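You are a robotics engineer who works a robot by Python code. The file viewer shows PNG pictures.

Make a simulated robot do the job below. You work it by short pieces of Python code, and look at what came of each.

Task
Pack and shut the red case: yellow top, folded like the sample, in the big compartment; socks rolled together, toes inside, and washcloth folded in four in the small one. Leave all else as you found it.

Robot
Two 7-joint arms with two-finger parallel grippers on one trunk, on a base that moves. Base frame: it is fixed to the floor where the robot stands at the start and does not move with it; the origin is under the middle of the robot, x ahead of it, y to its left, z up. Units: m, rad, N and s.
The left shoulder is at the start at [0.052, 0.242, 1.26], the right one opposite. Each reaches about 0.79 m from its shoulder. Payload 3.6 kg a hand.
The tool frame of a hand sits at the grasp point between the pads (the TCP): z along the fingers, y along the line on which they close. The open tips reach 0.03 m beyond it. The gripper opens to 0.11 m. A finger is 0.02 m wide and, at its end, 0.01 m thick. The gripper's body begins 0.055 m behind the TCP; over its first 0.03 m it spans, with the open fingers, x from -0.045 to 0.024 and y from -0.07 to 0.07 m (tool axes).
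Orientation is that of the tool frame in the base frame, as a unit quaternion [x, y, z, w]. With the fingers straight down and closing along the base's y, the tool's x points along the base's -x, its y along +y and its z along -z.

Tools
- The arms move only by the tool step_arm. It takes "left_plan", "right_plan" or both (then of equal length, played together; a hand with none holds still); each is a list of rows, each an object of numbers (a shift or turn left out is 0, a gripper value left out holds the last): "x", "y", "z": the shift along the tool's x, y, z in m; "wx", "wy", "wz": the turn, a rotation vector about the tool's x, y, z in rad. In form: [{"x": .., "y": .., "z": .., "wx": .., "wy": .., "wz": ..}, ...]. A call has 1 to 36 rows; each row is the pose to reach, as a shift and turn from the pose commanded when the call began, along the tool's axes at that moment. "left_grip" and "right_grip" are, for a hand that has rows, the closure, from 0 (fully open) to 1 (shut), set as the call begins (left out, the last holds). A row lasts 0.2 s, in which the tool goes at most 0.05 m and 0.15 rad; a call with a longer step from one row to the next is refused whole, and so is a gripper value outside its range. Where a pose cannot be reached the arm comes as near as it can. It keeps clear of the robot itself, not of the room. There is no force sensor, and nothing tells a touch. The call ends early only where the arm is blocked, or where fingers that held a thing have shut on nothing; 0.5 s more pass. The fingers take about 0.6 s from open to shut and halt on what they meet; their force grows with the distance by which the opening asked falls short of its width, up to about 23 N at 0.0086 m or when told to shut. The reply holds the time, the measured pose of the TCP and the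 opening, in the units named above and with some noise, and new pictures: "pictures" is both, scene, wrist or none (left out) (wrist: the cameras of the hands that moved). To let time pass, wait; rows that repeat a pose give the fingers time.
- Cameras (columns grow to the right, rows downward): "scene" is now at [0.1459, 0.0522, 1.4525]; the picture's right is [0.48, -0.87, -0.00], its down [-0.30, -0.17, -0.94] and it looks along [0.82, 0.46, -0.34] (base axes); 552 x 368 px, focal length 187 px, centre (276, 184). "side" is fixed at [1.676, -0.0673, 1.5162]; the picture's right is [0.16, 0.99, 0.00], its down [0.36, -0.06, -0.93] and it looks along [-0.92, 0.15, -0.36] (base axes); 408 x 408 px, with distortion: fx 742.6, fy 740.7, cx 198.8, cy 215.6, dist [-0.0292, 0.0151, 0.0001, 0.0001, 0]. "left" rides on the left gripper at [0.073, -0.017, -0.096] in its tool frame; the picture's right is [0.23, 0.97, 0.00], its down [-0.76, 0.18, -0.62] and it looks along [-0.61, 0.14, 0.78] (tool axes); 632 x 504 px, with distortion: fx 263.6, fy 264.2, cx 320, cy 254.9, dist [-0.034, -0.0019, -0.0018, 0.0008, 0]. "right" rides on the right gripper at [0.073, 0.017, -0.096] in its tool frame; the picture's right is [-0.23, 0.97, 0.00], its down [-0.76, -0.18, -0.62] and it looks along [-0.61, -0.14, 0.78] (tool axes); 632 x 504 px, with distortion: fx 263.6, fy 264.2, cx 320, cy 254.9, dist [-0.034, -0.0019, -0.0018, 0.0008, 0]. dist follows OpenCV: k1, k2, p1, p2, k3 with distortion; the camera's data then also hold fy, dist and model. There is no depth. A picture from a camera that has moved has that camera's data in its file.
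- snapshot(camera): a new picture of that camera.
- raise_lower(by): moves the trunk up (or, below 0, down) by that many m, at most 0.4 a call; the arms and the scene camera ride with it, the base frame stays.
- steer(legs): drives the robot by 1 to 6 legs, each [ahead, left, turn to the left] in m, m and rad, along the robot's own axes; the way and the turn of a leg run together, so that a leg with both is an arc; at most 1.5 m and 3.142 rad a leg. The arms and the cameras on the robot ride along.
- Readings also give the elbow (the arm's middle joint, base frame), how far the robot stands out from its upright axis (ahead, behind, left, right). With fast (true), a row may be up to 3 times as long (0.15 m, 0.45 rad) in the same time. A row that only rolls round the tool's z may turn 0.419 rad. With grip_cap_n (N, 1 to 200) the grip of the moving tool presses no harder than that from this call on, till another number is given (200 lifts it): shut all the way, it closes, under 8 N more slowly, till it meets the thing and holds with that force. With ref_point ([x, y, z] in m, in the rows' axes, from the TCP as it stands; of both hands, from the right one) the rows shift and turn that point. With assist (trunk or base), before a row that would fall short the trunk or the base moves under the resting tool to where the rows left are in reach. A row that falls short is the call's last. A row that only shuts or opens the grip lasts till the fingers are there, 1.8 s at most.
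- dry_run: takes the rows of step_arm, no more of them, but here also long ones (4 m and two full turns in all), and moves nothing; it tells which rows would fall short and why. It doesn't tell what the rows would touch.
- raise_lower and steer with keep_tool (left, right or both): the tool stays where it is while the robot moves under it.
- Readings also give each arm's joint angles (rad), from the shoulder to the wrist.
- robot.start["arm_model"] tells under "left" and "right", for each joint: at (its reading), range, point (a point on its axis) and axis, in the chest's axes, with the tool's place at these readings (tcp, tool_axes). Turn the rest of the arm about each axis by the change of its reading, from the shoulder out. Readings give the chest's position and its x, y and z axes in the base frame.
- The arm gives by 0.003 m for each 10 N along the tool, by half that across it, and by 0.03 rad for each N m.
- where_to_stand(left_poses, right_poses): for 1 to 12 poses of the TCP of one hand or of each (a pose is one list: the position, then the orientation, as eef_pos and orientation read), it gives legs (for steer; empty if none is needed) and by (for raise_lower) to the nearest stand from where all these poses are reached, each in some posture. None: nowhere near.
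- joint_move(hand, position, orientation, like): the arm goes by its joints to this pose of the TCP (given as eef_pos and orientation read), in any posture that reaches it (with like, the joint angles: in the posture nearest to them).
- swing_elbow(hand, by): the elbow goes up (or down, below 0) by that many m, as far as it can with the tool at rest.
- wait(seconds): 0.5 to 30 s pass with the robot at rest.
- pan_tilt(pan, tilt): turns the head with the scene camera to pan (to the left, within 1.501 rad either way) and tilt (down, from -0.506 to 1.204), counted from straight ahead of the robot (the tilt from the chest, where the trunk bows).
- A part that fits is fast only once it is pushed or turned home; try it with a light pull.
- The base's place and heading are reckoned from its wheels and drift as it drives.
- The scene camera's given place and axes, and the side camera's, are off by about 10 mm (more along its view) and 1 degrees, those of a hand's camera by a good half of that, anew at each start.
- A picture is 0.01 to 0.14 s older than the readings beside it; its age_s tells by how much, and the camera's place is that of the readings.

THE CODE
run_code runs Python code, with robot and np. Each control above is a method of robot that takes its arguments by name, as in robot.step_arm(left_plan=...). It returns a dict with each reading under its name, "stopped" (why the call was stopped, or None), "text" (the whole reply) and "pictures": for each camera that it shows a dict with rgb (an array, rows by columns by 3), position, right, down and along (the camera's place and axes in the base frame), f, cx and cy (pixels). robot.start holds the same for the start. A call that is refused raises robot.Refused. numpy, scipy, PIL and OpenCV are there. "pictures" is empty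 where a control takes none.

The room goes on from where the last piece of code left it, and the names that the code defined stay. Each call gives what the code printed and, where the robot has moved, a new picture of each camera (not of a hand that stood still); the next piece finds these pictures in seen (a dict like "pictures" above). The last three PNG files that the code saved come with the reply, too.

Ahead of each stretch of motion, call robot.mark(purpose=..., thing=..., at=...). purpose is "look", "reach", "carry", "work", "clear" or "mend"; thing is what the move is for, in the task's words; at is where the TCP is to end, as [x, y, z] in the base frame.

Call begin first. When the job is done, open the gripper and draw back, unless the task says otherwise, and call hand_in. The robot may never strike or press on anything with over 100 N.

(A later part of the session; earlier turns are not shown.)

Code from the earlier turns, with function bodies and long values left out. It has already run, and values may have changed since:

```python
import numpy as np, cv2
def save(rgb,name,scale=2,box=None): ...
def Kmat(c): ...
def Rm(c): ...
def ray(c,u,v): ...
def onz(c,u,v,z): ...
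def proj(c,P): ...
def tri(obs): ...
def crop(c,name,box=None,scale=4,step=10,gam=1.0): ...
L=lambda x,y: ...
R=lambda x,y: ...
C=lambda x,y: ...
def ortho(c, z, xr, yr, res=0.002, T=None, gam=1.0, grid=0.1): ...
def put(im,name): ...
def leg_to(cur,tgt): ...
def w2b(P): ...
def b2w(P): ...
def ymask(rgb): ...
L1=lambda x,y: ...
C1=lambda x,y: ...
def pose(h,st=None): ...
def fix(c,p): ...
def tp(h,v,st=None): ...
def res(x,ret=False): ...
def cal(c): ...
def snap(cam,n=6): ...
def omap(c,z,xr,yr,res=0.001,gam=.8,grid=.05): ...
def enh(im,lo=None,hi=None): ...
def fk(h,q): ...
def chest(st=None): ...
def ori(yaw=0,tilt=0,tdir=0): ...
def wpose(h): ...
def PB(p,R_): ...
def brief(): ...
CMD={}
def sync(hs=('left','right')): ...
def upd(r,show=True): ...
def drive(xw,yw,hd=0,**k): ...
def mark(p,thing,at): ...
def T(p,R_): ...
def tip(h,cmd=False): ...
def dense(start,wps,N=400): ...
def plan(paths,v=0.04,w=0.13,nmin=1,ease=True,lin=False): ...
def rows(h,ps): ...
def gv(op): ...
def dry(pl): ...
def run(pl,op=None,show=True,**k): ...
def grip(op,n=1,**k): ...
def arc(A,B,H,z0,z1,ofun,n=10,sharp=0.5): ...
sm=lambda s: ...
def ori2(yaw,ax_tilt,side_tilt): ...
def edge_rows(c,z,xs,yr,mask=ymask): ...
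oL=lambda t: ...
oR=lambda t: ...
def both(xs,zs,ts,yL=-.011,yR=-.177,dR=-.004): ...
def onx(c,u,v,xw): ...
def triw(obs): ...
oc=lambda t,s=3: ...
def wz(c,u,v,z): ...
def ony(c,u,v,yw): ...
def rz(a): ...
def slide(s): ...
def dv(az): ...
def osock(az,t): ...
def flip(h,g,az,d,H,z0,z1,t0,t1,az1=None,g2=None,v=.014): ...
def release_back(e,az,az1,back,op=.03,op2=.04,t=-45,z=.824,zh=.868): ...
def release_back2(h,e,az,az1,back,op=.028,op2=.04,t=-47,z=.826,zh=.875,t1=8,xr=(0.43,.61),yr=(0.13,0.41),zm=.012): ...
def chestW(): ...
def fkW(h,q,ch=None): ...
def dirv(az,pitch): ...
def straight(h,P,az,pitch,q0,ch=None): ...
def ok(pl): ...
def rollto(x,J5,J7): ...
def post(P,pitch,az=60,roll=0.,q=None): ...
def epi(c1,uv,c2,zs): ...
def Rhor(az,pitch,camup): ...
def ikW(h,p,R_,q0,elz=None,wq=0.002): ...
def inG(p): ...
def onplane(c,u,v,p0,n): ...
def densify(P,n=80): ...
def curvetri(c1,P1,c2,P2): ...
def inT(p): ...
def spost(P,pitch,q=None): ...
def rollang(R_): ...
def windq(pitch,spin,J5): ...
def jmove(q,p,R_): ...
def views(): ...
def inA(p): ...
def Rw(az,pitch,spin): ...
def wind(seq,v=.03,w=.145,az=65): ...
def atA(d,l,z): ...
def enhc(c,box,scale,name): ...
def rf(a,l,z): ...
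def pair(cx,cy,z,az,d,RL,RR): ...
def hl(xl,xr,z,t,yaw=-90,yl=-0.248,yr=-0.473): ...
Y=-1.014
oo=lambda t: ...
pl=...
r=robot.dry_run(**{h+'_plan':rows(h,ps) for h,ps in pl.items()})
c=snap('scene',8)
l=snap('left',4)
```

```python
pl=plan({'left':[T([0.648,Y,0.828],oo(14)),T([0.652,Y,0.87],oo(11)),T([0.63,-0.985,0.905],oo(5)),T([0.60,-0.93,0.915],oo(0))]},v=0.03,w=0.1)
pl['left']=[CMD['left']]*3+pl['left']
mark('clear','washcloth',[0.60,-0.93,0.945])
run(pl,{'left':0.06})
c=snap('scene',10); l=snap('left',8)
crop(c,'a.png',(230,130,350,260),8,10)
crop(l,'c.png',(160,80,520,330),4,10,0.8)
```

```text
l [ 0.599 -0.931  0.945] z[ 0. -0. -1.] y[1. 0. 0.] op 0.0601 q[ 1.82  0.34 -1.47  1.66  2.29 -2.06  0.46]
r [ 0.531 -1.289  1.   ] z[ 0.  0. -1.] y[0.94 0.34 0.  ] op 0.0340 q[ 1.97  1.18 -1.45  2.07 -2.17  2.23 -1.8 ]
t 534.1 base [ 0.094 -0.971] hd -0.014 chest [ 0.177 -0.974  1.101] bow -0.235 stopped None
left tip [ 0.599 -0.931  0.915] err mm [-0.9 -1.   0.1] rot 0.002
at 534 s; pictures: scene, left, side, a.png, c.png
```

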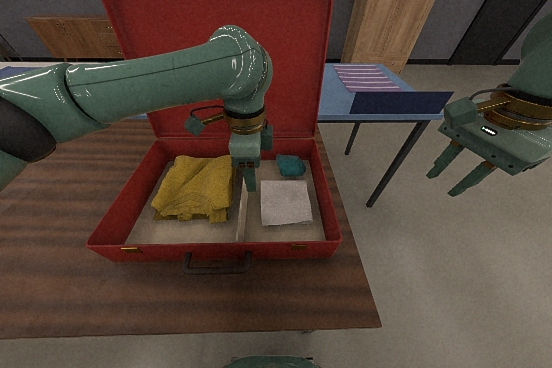

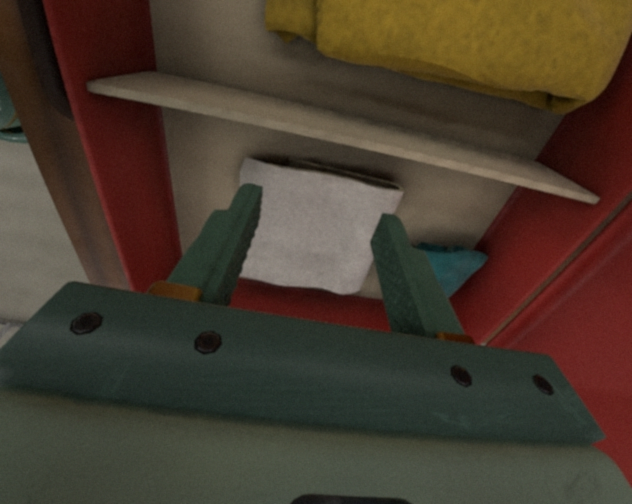

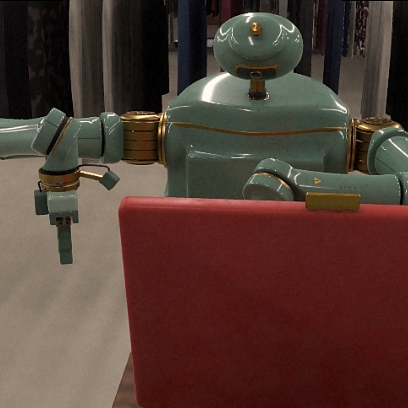

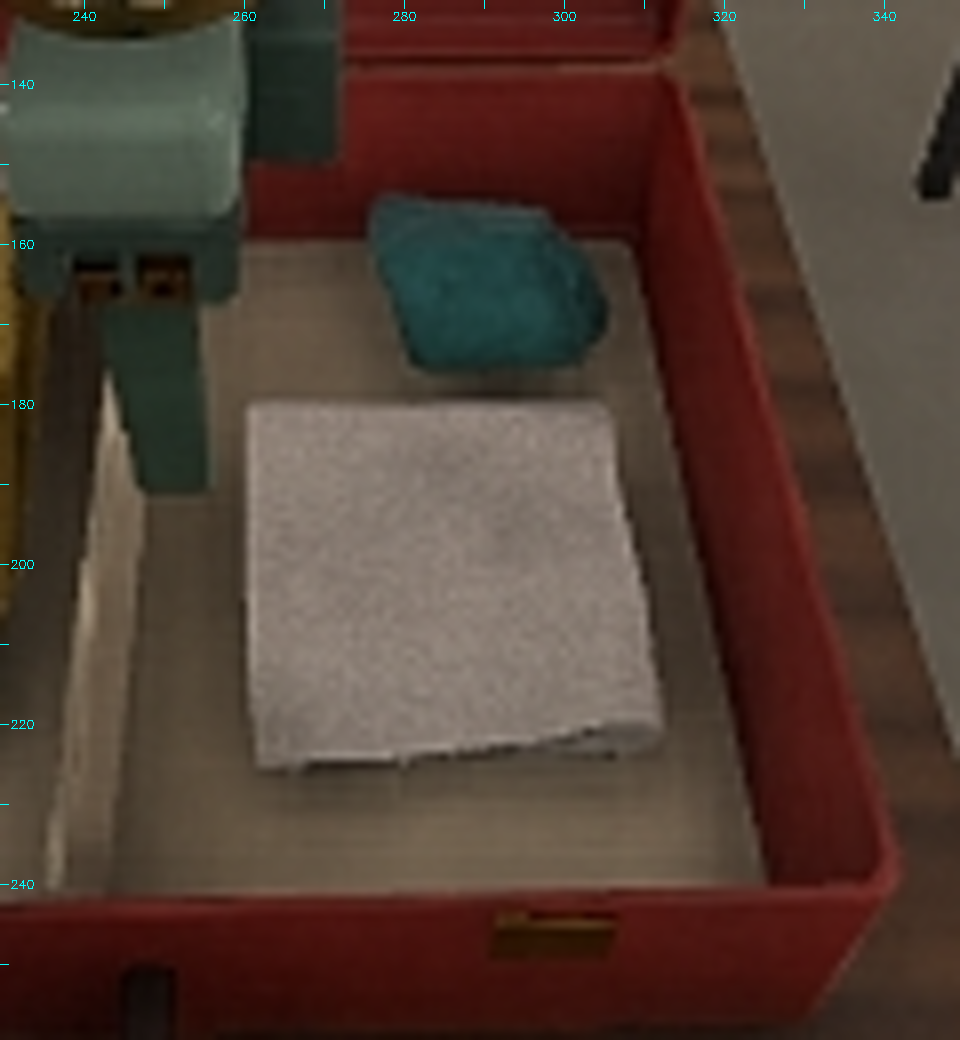

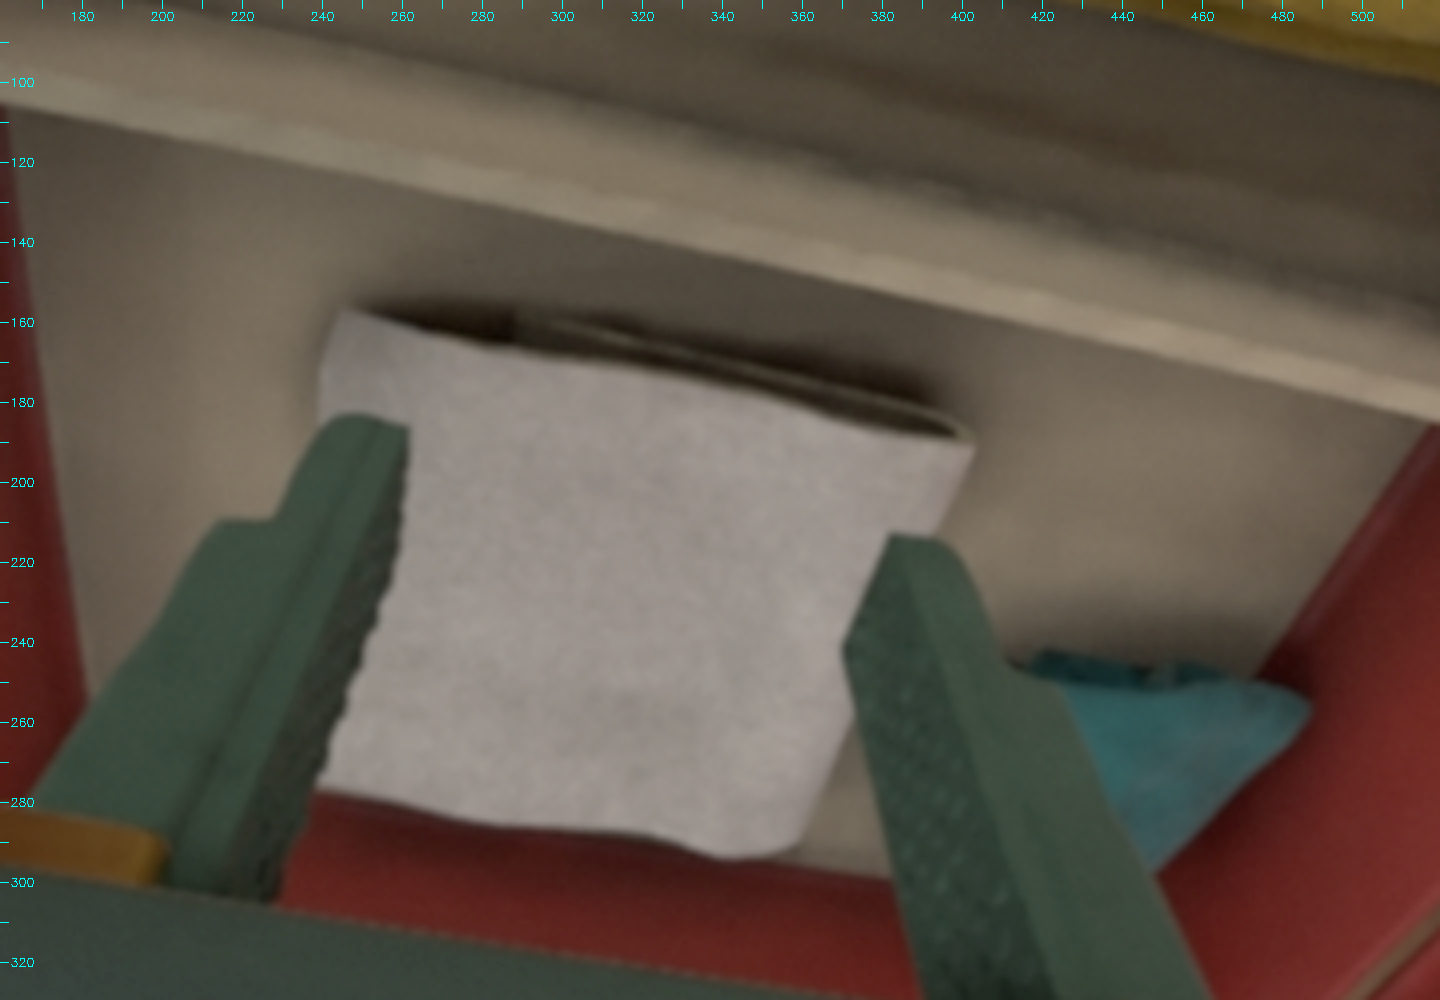

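```python
l=snap('left',16); c=snap('scene',16)
crop(l,'a.png',(230,140,420,215),7,10,0.55)
crop(c,'b.png',(252,205,320,235),16,5,0.8)
print('upper corner',triw([(l,245,157),(c,261.7,225.3)]))
print('fold corner',triw([(l,403,190),(c,260.5,180)]))
print('lower corner',wz(l,288,156,0.808),wz(l,288,156,0.812))
put(omap(c,0.815,(0.48,0.82),(-1.13,-0.88),0.0004),'c.png')
```

```text
upper corner (array([ 0.537, -0.951,  0.806]), [array([0.4, 1. ]), array([-0.3,  0.2])])
fold corner (array([ 0.676, -0.943,  0.82 ]), [array([0.1, 0.2]), array([-0.1,  0.1])])
lower corner [ 0.573 -0.941  0.808] [ 0.574 -0.939  0.812]
at 534 s; pictures: a.png, b.png, c.png
```

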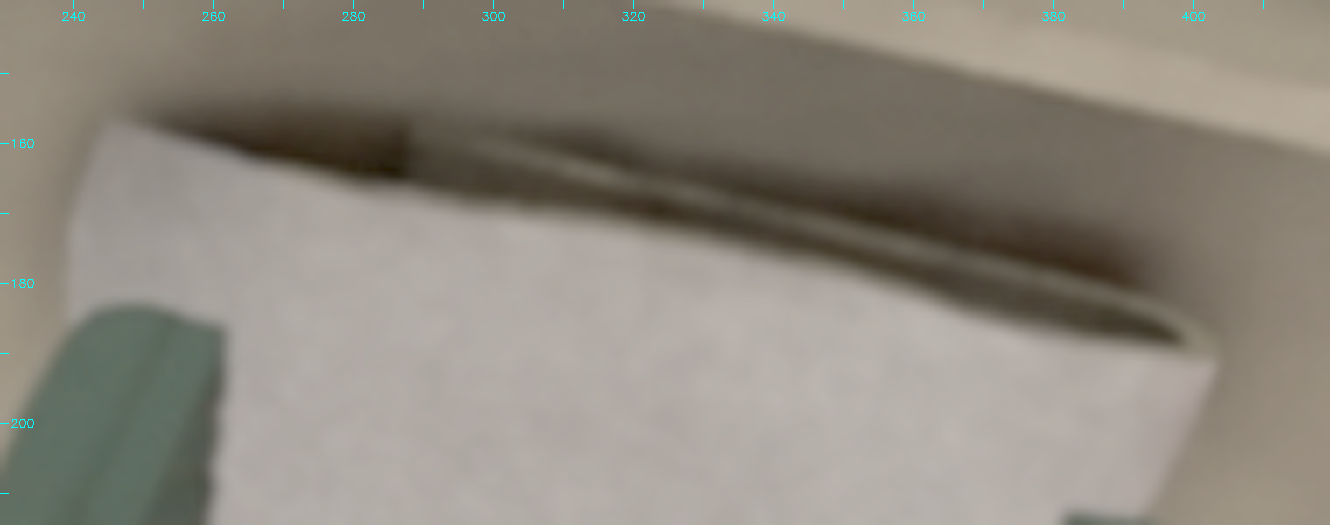

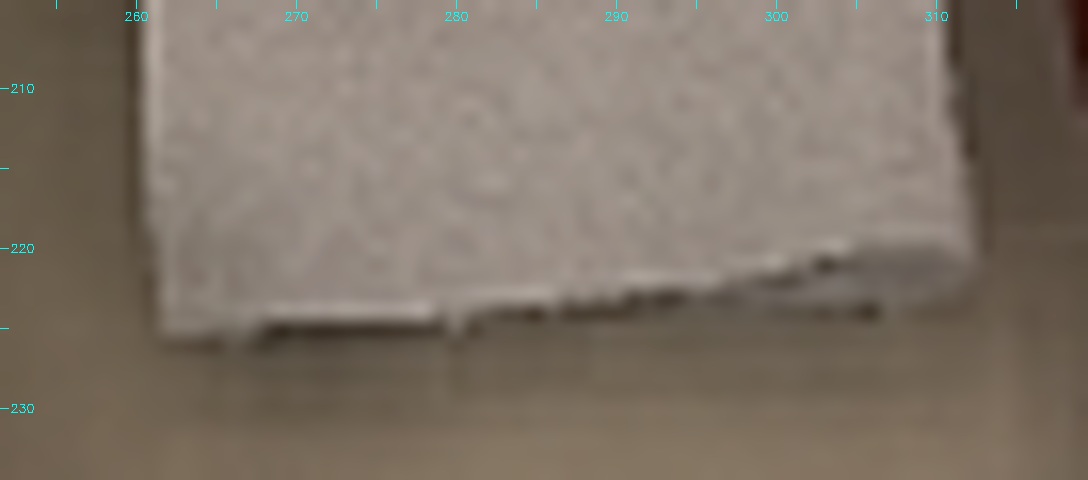

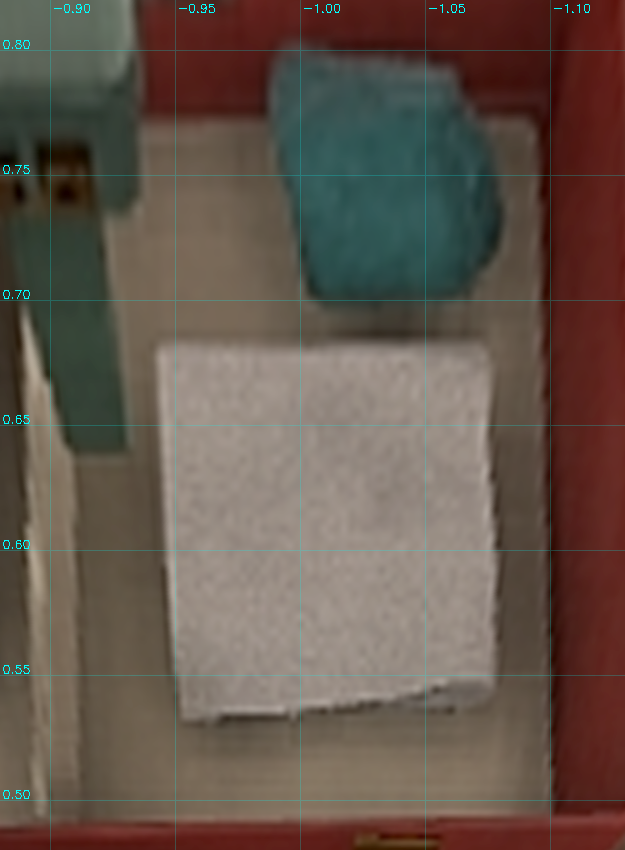

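```python
Rk=oo(10)
off=Rk.apply([0,0.035,0]); print(off)
F=lambda x,z,y=-0.995: T(np.array([x,y,z])-off,Rk)
pl=plan({'left':[T([0.60,-0.975,0.895],oo(6)),F(0.638,0.845),F(0.646,0.8195)]},v=0.03)
pl2=None
mark('work','washcloth',[0.66,-0.995,0.85])
p0=CMD['left']; CMD['left']=pl['left'][-1]
pl2=plan({'left':[F(0.688,0.819)]},v=0.011,ease=False)
CMD['left']=p0
pl={'left':pl['left']+pl2['left']}
run(pl)
c=snap('scene',10); l=snap('left',8)
put(omap(c,0.815,(0.48,0.82),(-1.13,-0.88),0.0004),'a.png')
crop(l,'c.png',(100,0,520,330),3,10,0.7)
```

```text
[ 0.034  0.    -0.006]
l [ 0.658 -0.995  0.856] z[-0.17  0.01 -0.98] y[ 0.98  0.   -0.17] op 0.0598 q[ 1.64 -0.04 -1.46  0.94  2.2  -2.05  0.1 ]
r [ 0.531 -1.288  1.   ] z[ 0. -0. -1.] y[0.94 0.34 0.  ] op 0.0340 q[ 1.97  1.18 -1.45  2.07 -2.17  2.23 -1.8 ]
t 536.6 base [ 0.094 -0.971] hd -0.014 chest [ 0.177 -0.974  1.102] bow -0.235 stopped None
left tip [ 0.653 -0.995  0.826] err mm [-0.6 -0.3  0.9] rot 0.006
at 537 s; pictures: scene, left, side, a.png, c.png
```

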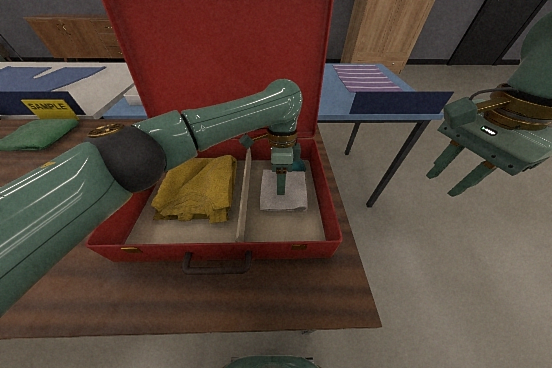

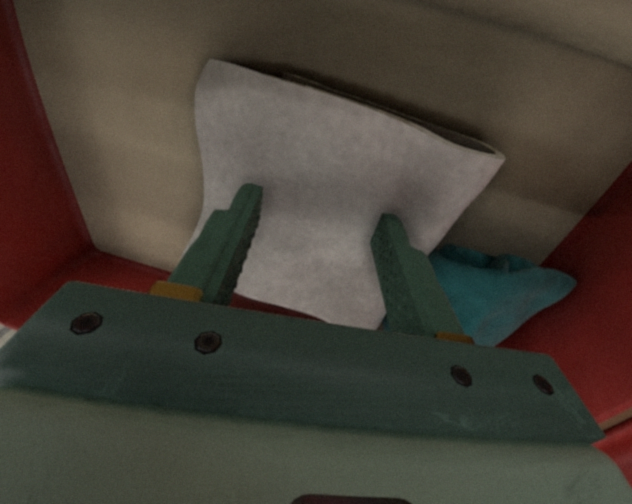

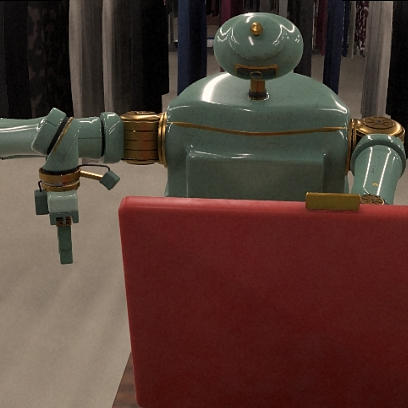

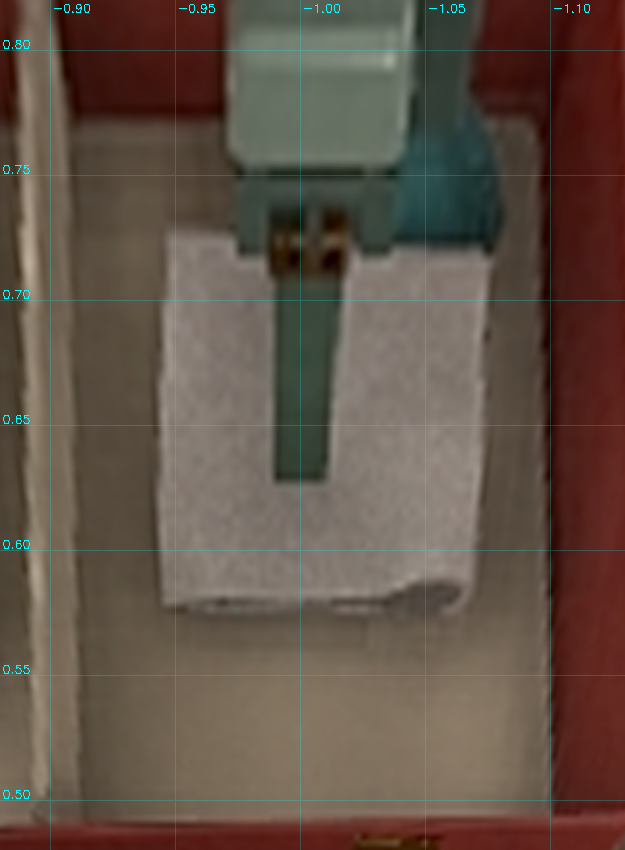

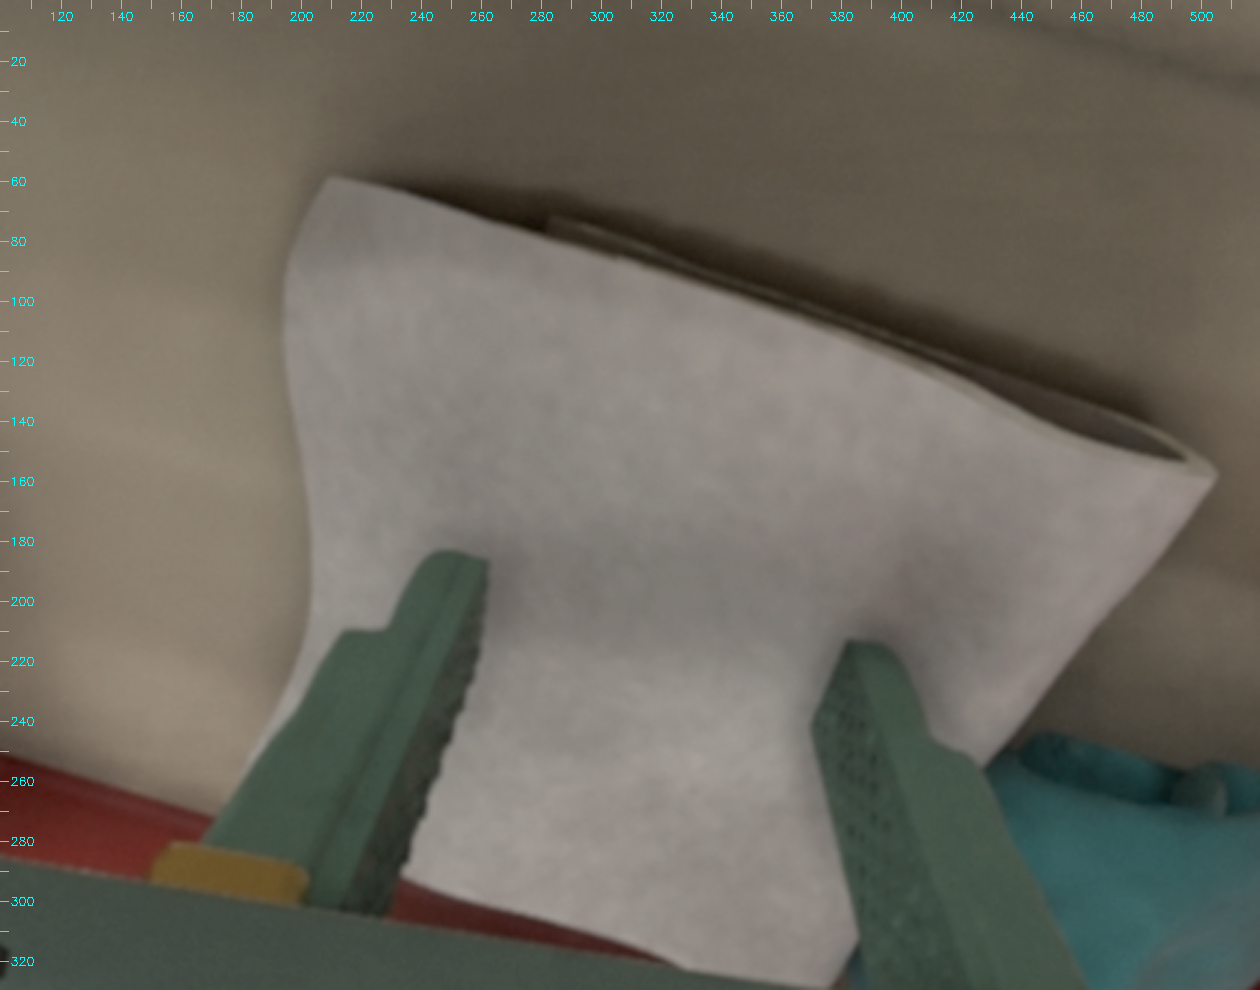

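```python
mark('mend','washcloth',[0.57,-1.005,0.875])
p0=CMD['left']
pa=plan({'left':[F(0.658,0.819)]},v=0.012,ease=False)
CMD['left']=pa['left'][-1]
Rs=ori(-90,10,0)
pb=plan({'left':[F(0.654,0.84),T([0.59,-1.003,0.856],oo(0)),T([0.568,-1.006,0.845],Rs)]},v=0.028,w=0.12)
CMD['left']=p0
run({'left':pa['left']+pb['left']})
c=snap('scene',10); l=snap('left',8)
put(omap(c,0.812,(0.48,0.82),(-1.13,-0.88),0.0004),'a.png')
put(omap(l,0.812,(0.48,0.82),(-1.13,-0.88),0.0004,0.6),'b.png')
crop(l,'c.png',(160,0,600,330),3,10,0.7)
```

```text
l [ 0.562 -1.007  0.874] z[ 0.17 -0.   -0.98] y[0.98 0.   0.17] op 0.0601 q[ 1.72  0.15 -1.58  1.74  1.91 -1.9   0.65]
r [ 0.531 -1.288  1.   ] z[ 0. -0. -1.] y[0.94 0.34 0.  ] op 0.0340 q[ 1.97  1.18 -1.45  2.07 -2.17  2.23 -1.8 ]
t 538.7 base [ 0.094 -0.971] hd -0.014 chest [ 0.177 -0.974  1.101] bow -0.235 stopped None
left tip [ 0.568 -1.007  0.845] err mm [-0.4 -0.7 -0.1] rot 0.002
at 539 s; pictures: scene, left, side, a.png, b.png, c.png
```

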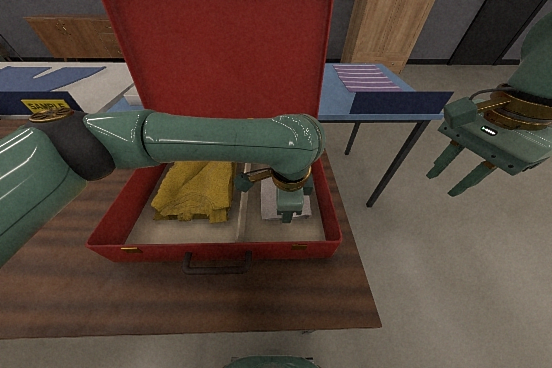

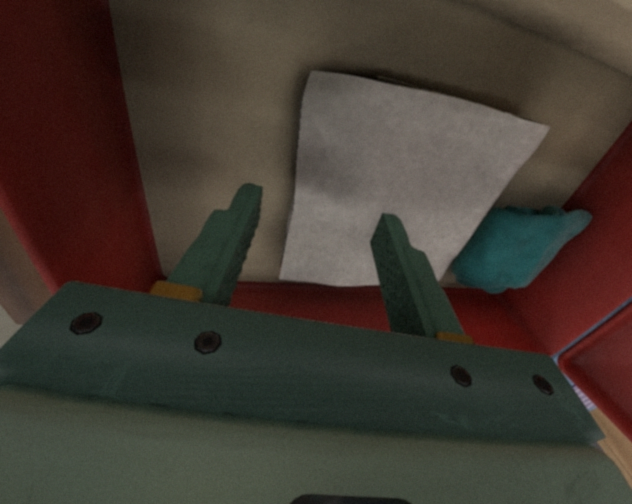

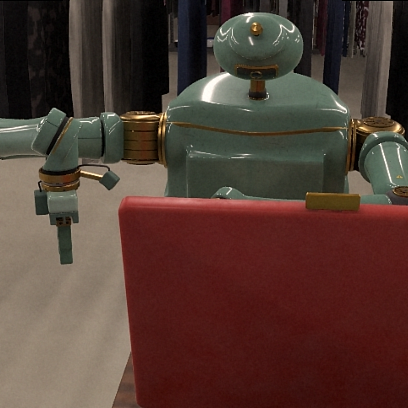

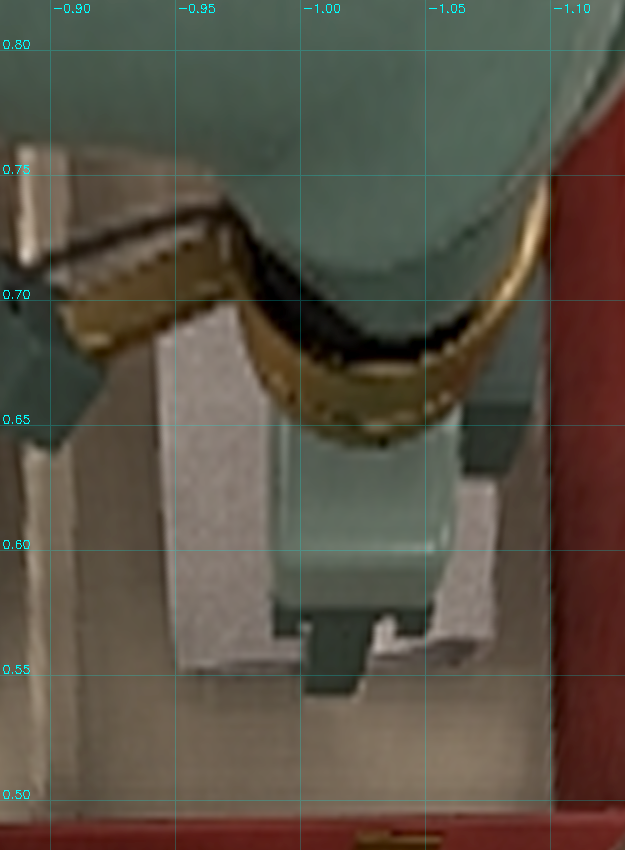

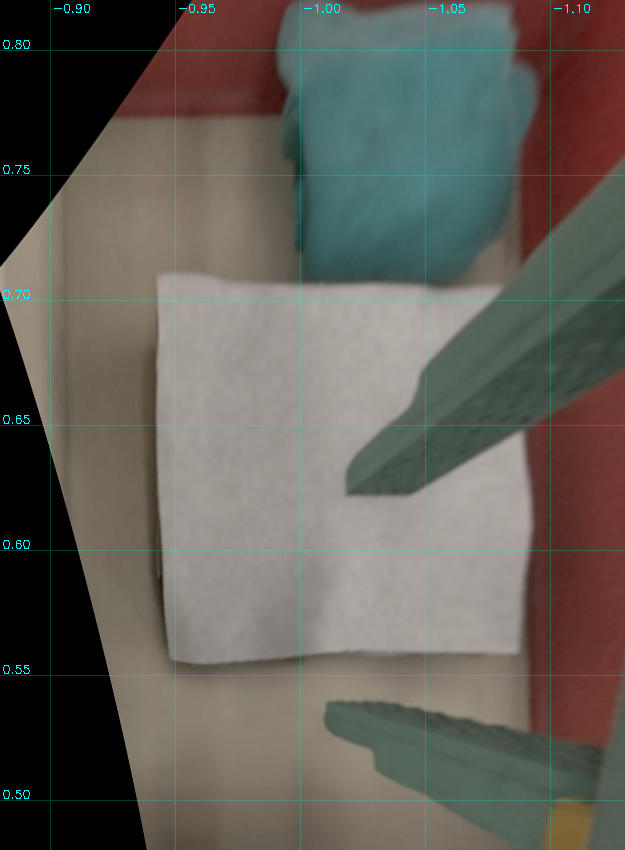

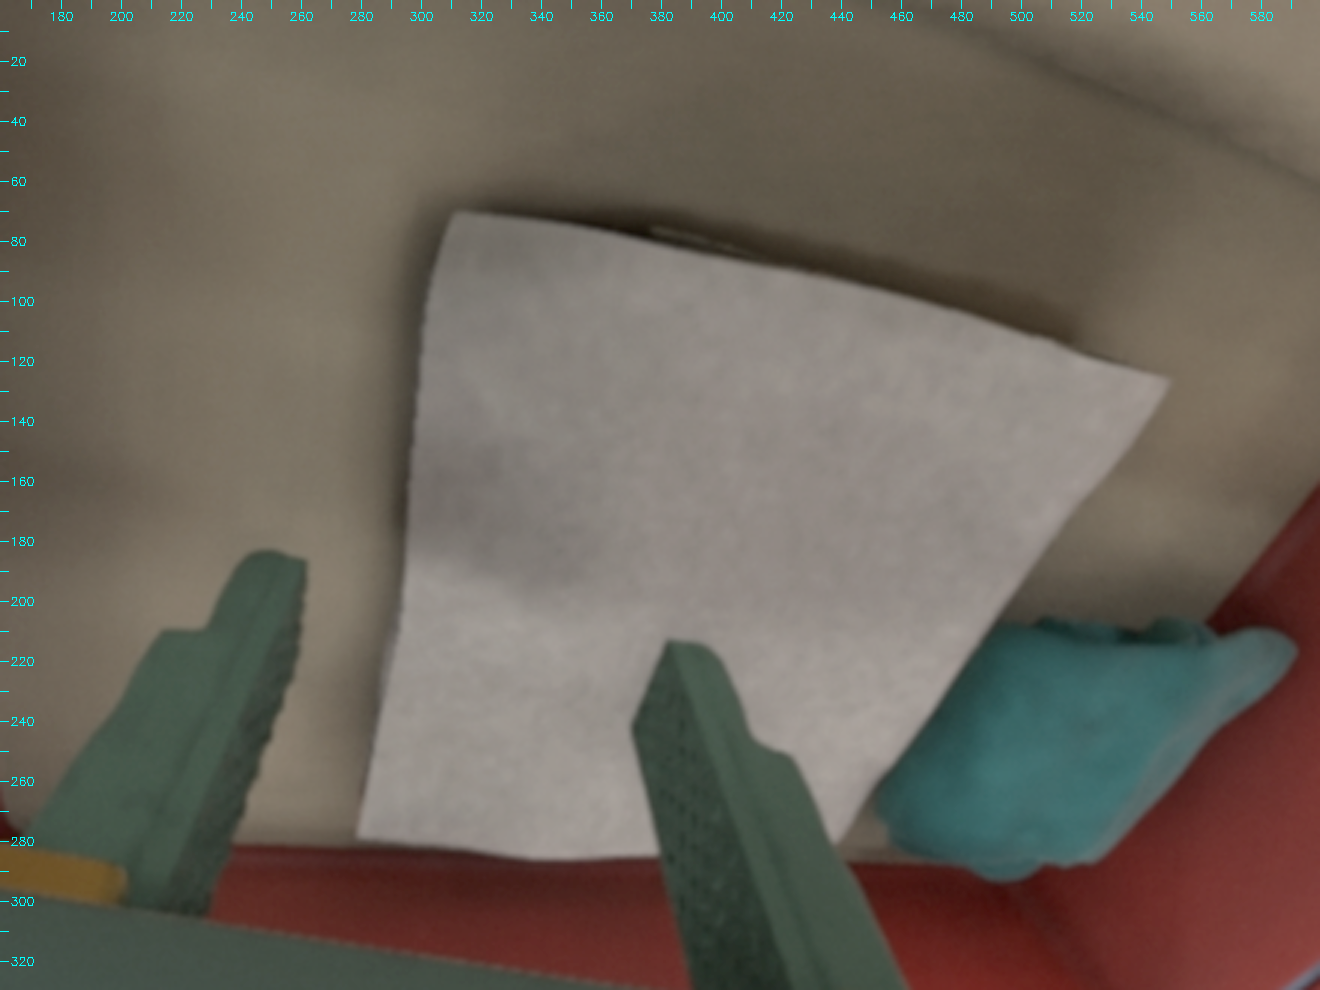

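```python
Rs=ori(-90,12,0)
pl=plan({'left':[T([0.573,-1.006,0.83],Rs),T([0.5745,-1.006,0.8085],Rs)]},v=0.015)
mark('mend','washcloth',[0.57,-1.006,0.84])
run(pl,{'left':0.047})
l=snap('left',4); crop(l,'a.png',(200,0,600,330),3,10,0.7)
```

```text
l [ 0.568 -1.007  0.84 ] z[ 0.21 -0.   -0.98] y[0.98 0.   0.21] op 0.0473 q[ 1.62  0.14 -1.6   1.72  1.77 -1.88  0.62]
r [ 0.531 -1.288  1.   ] z[ 0. -0. -1.] y[0.94 0.34 0.  ] op 0.0340 q[ 1.97  1.18 -1.45  2.07 -2.17  2.22 -1.8 ]
t 539.7 base [ 0.094 -0.971] hd -0.014 chest [ 0.177 -0.973  1.102] bow -0.234 stopped None
left tip [ 0.574 -1.007  0.81 ] err mm [-0.3 -0.6  1.7] rot 0.002
at 540 s; pictures: scene, left, side, a.png
```

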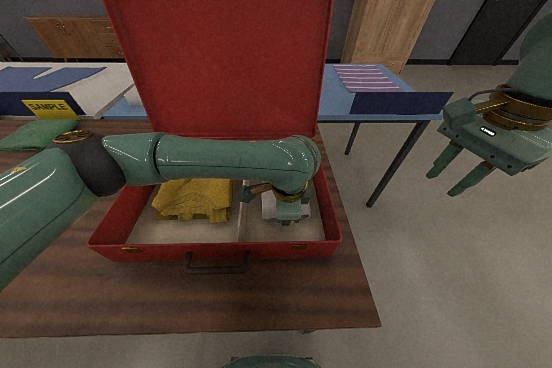

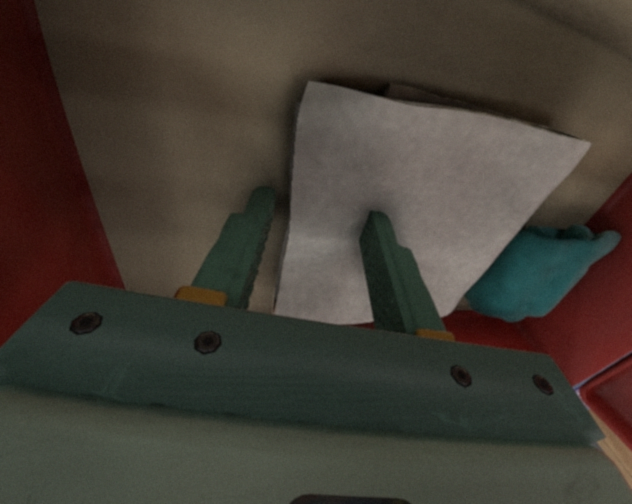

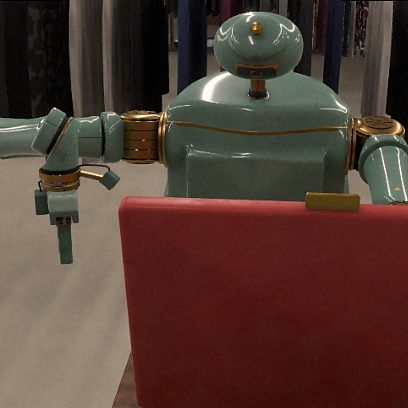

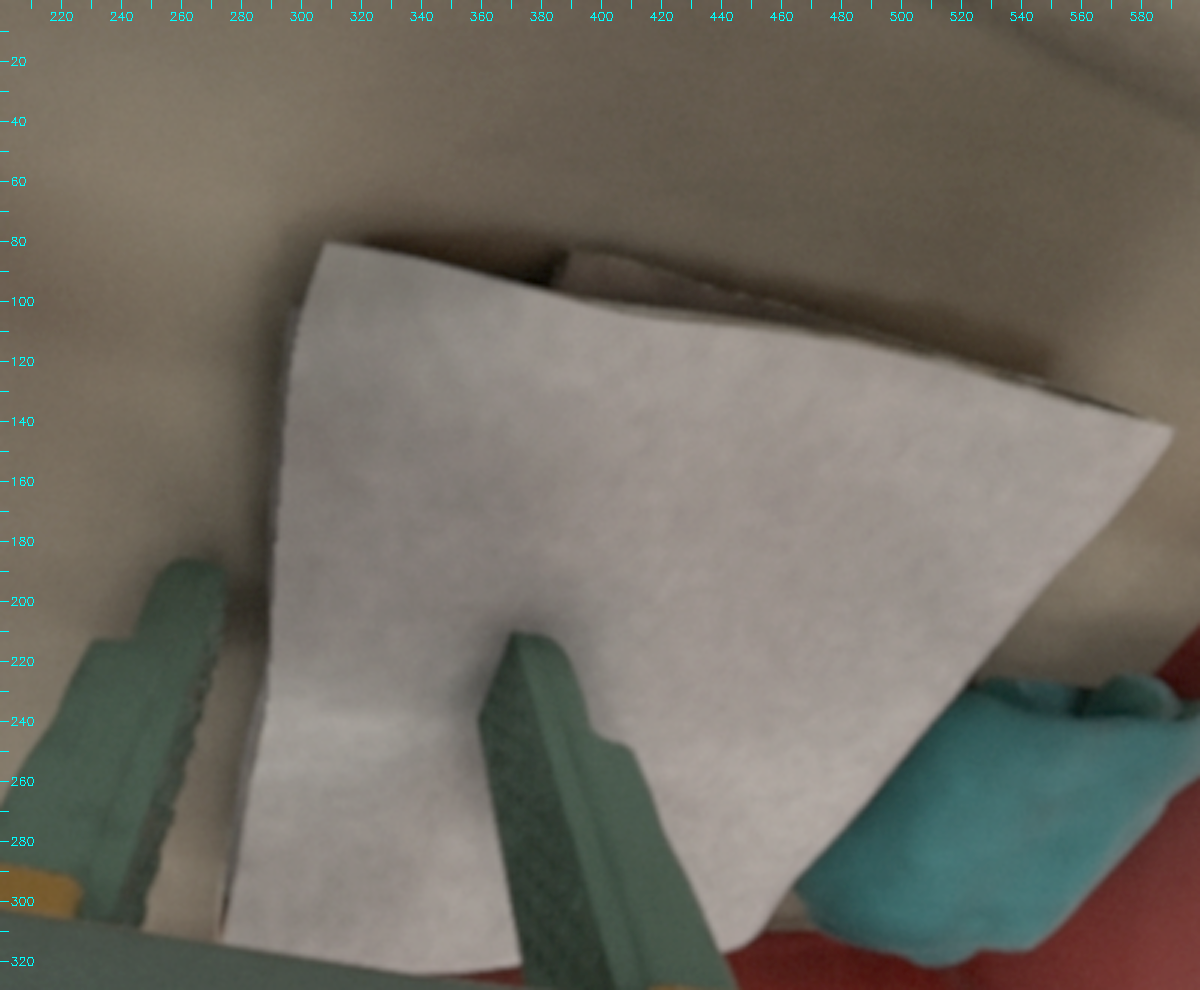

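```python
run({'left':[T([0.5745,-1.006,0.807],Rs),T([0.5745,-1.006,0.8055],Rs)]},{'left':0.0})
l=snap('left',4); crop(l,'a.png',(200,0,600,330),3,10,0.7)
```

```text
l [ 0.569 -1.006  0.84 ] z[ 0.22 -0.   -0.98] y[0.98 0.   0.22] op 0.0092 q[ 1.62  0.14 -1.6   1.72  1.76 -1.87  0.63]
r [ 0.531 -1.288  1.   ] z[ 0. -0. -1.] y[0.94 0.34 0.  ] op 0.0340 q[ 1.97  1.18 -1.45  2.07 -2.17  2.22 -1.8 ]
t 540.9 base [ 0.094 -0.971] hd -0.014 chest [ 0.177 -0.973  1.102] bow -0.233 stopped None
left tip [ 0.576 -1.007  0.811] err mm [ 1.1 -0.4  5.3] rot 0.012
at 541 s; pictures: scene, left, side, a.png
```

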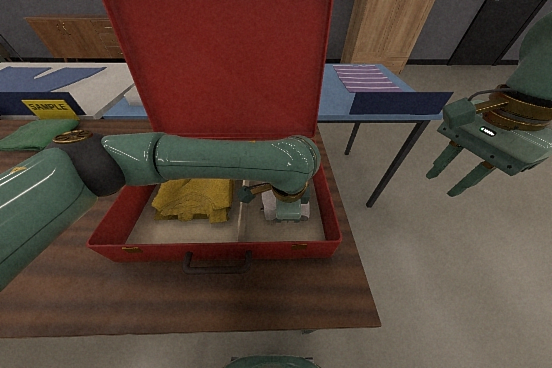

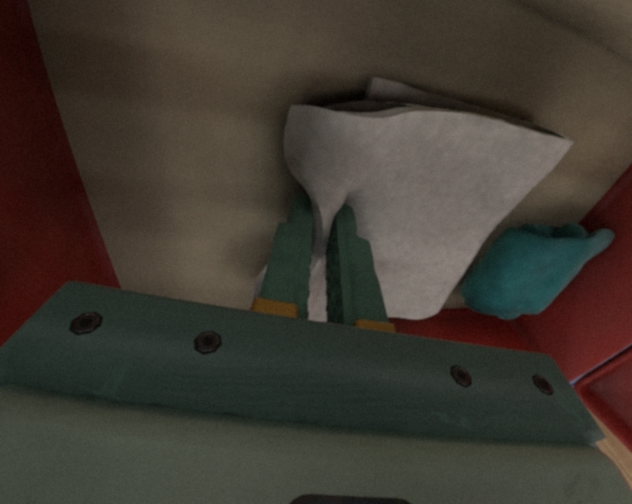

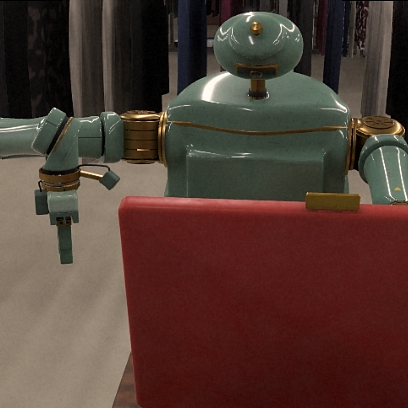

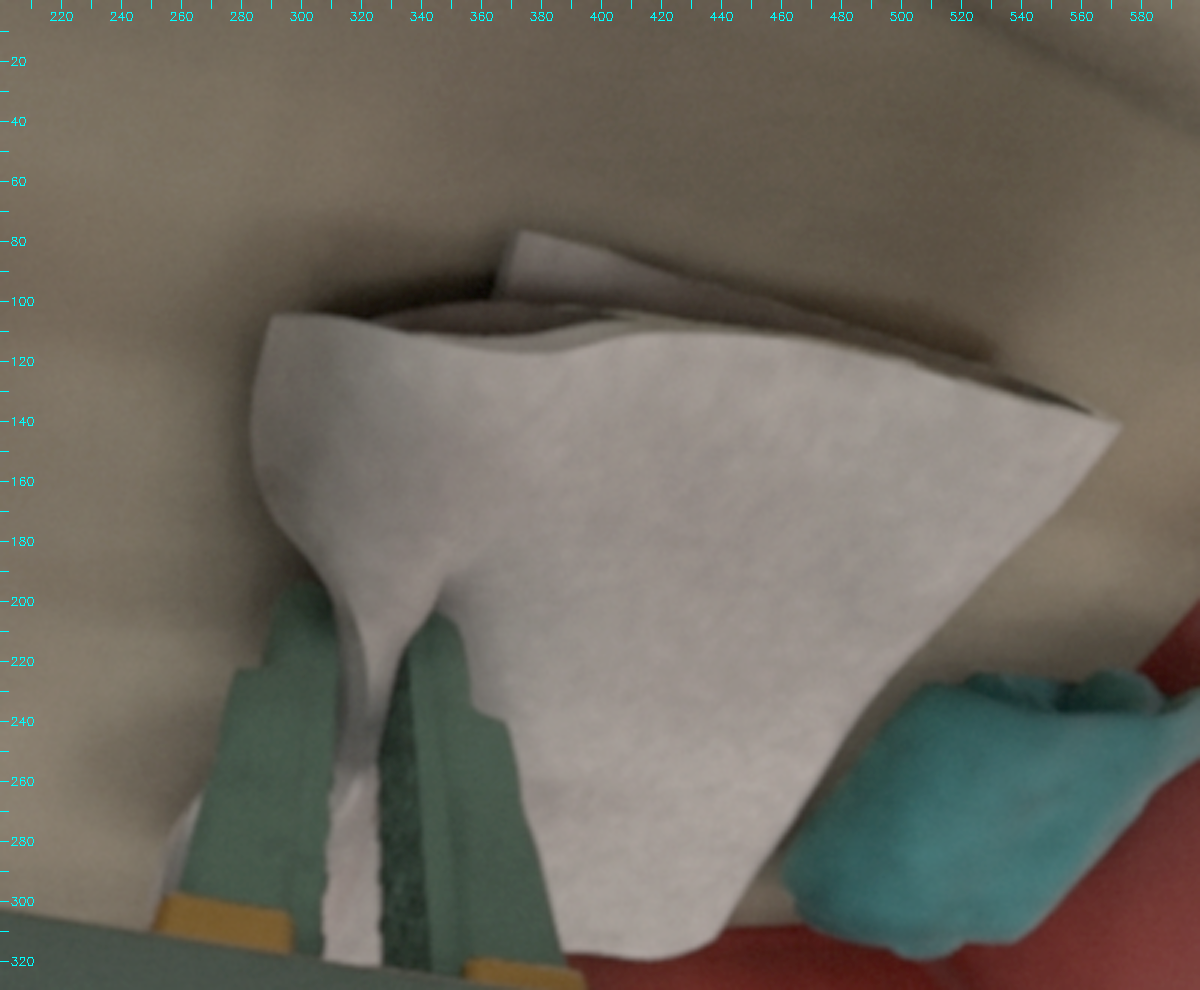

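```python
pl=plan({'left':[T([0.581,-1.005,0.83],Rs),T([0.60,-1.004,0.853],ori(-90,8,0)),T([0.628,-1.003,0.866],ori(-90,3,0))]},v=0.015)
mark('mend','washcloth',[0.626,-1.003,0.896])
run(pl)
l=snap('left',6); c=snap('scene',8)
crop(l,'a.png',(160,0,560,330),3,10,0.7)
crop(c,'b.png',(240,150,340,250),10,10,0.8)
put(omap(l,0.81,(0.48,0.82),(-1.13,-0.88),0.0004,0.6),'c.png')
```

```text
l [ 0.626 -1.004  0.896] z[ 0.06  0.   -1.  ] y[1.   0.   0.06] op 0.0086 q[ 1.73  0.09 -1.5   1.39  2.07 -1.96  0.37]
r [ 0.531 -1.288  1.   ] z[ 0. -0. -1.] y[0.94 0.34 0.  ] op 0.0340 q[ 1.97  1.18 -1.45  2.07 -2.17  2.22 -1.8 ]
t 542.9 base [ 0.094 -0.971] hd -0.014 chest [ 0.177 -0.974  1.102] bow -0.234 stopped None
left tip [ 0.628 -1.004  0.866] err mm [-0.1 -0.8  0.4] rot 0.007
at 544 s; pictures: scene, left, side, a.png, b.png, c.png
```

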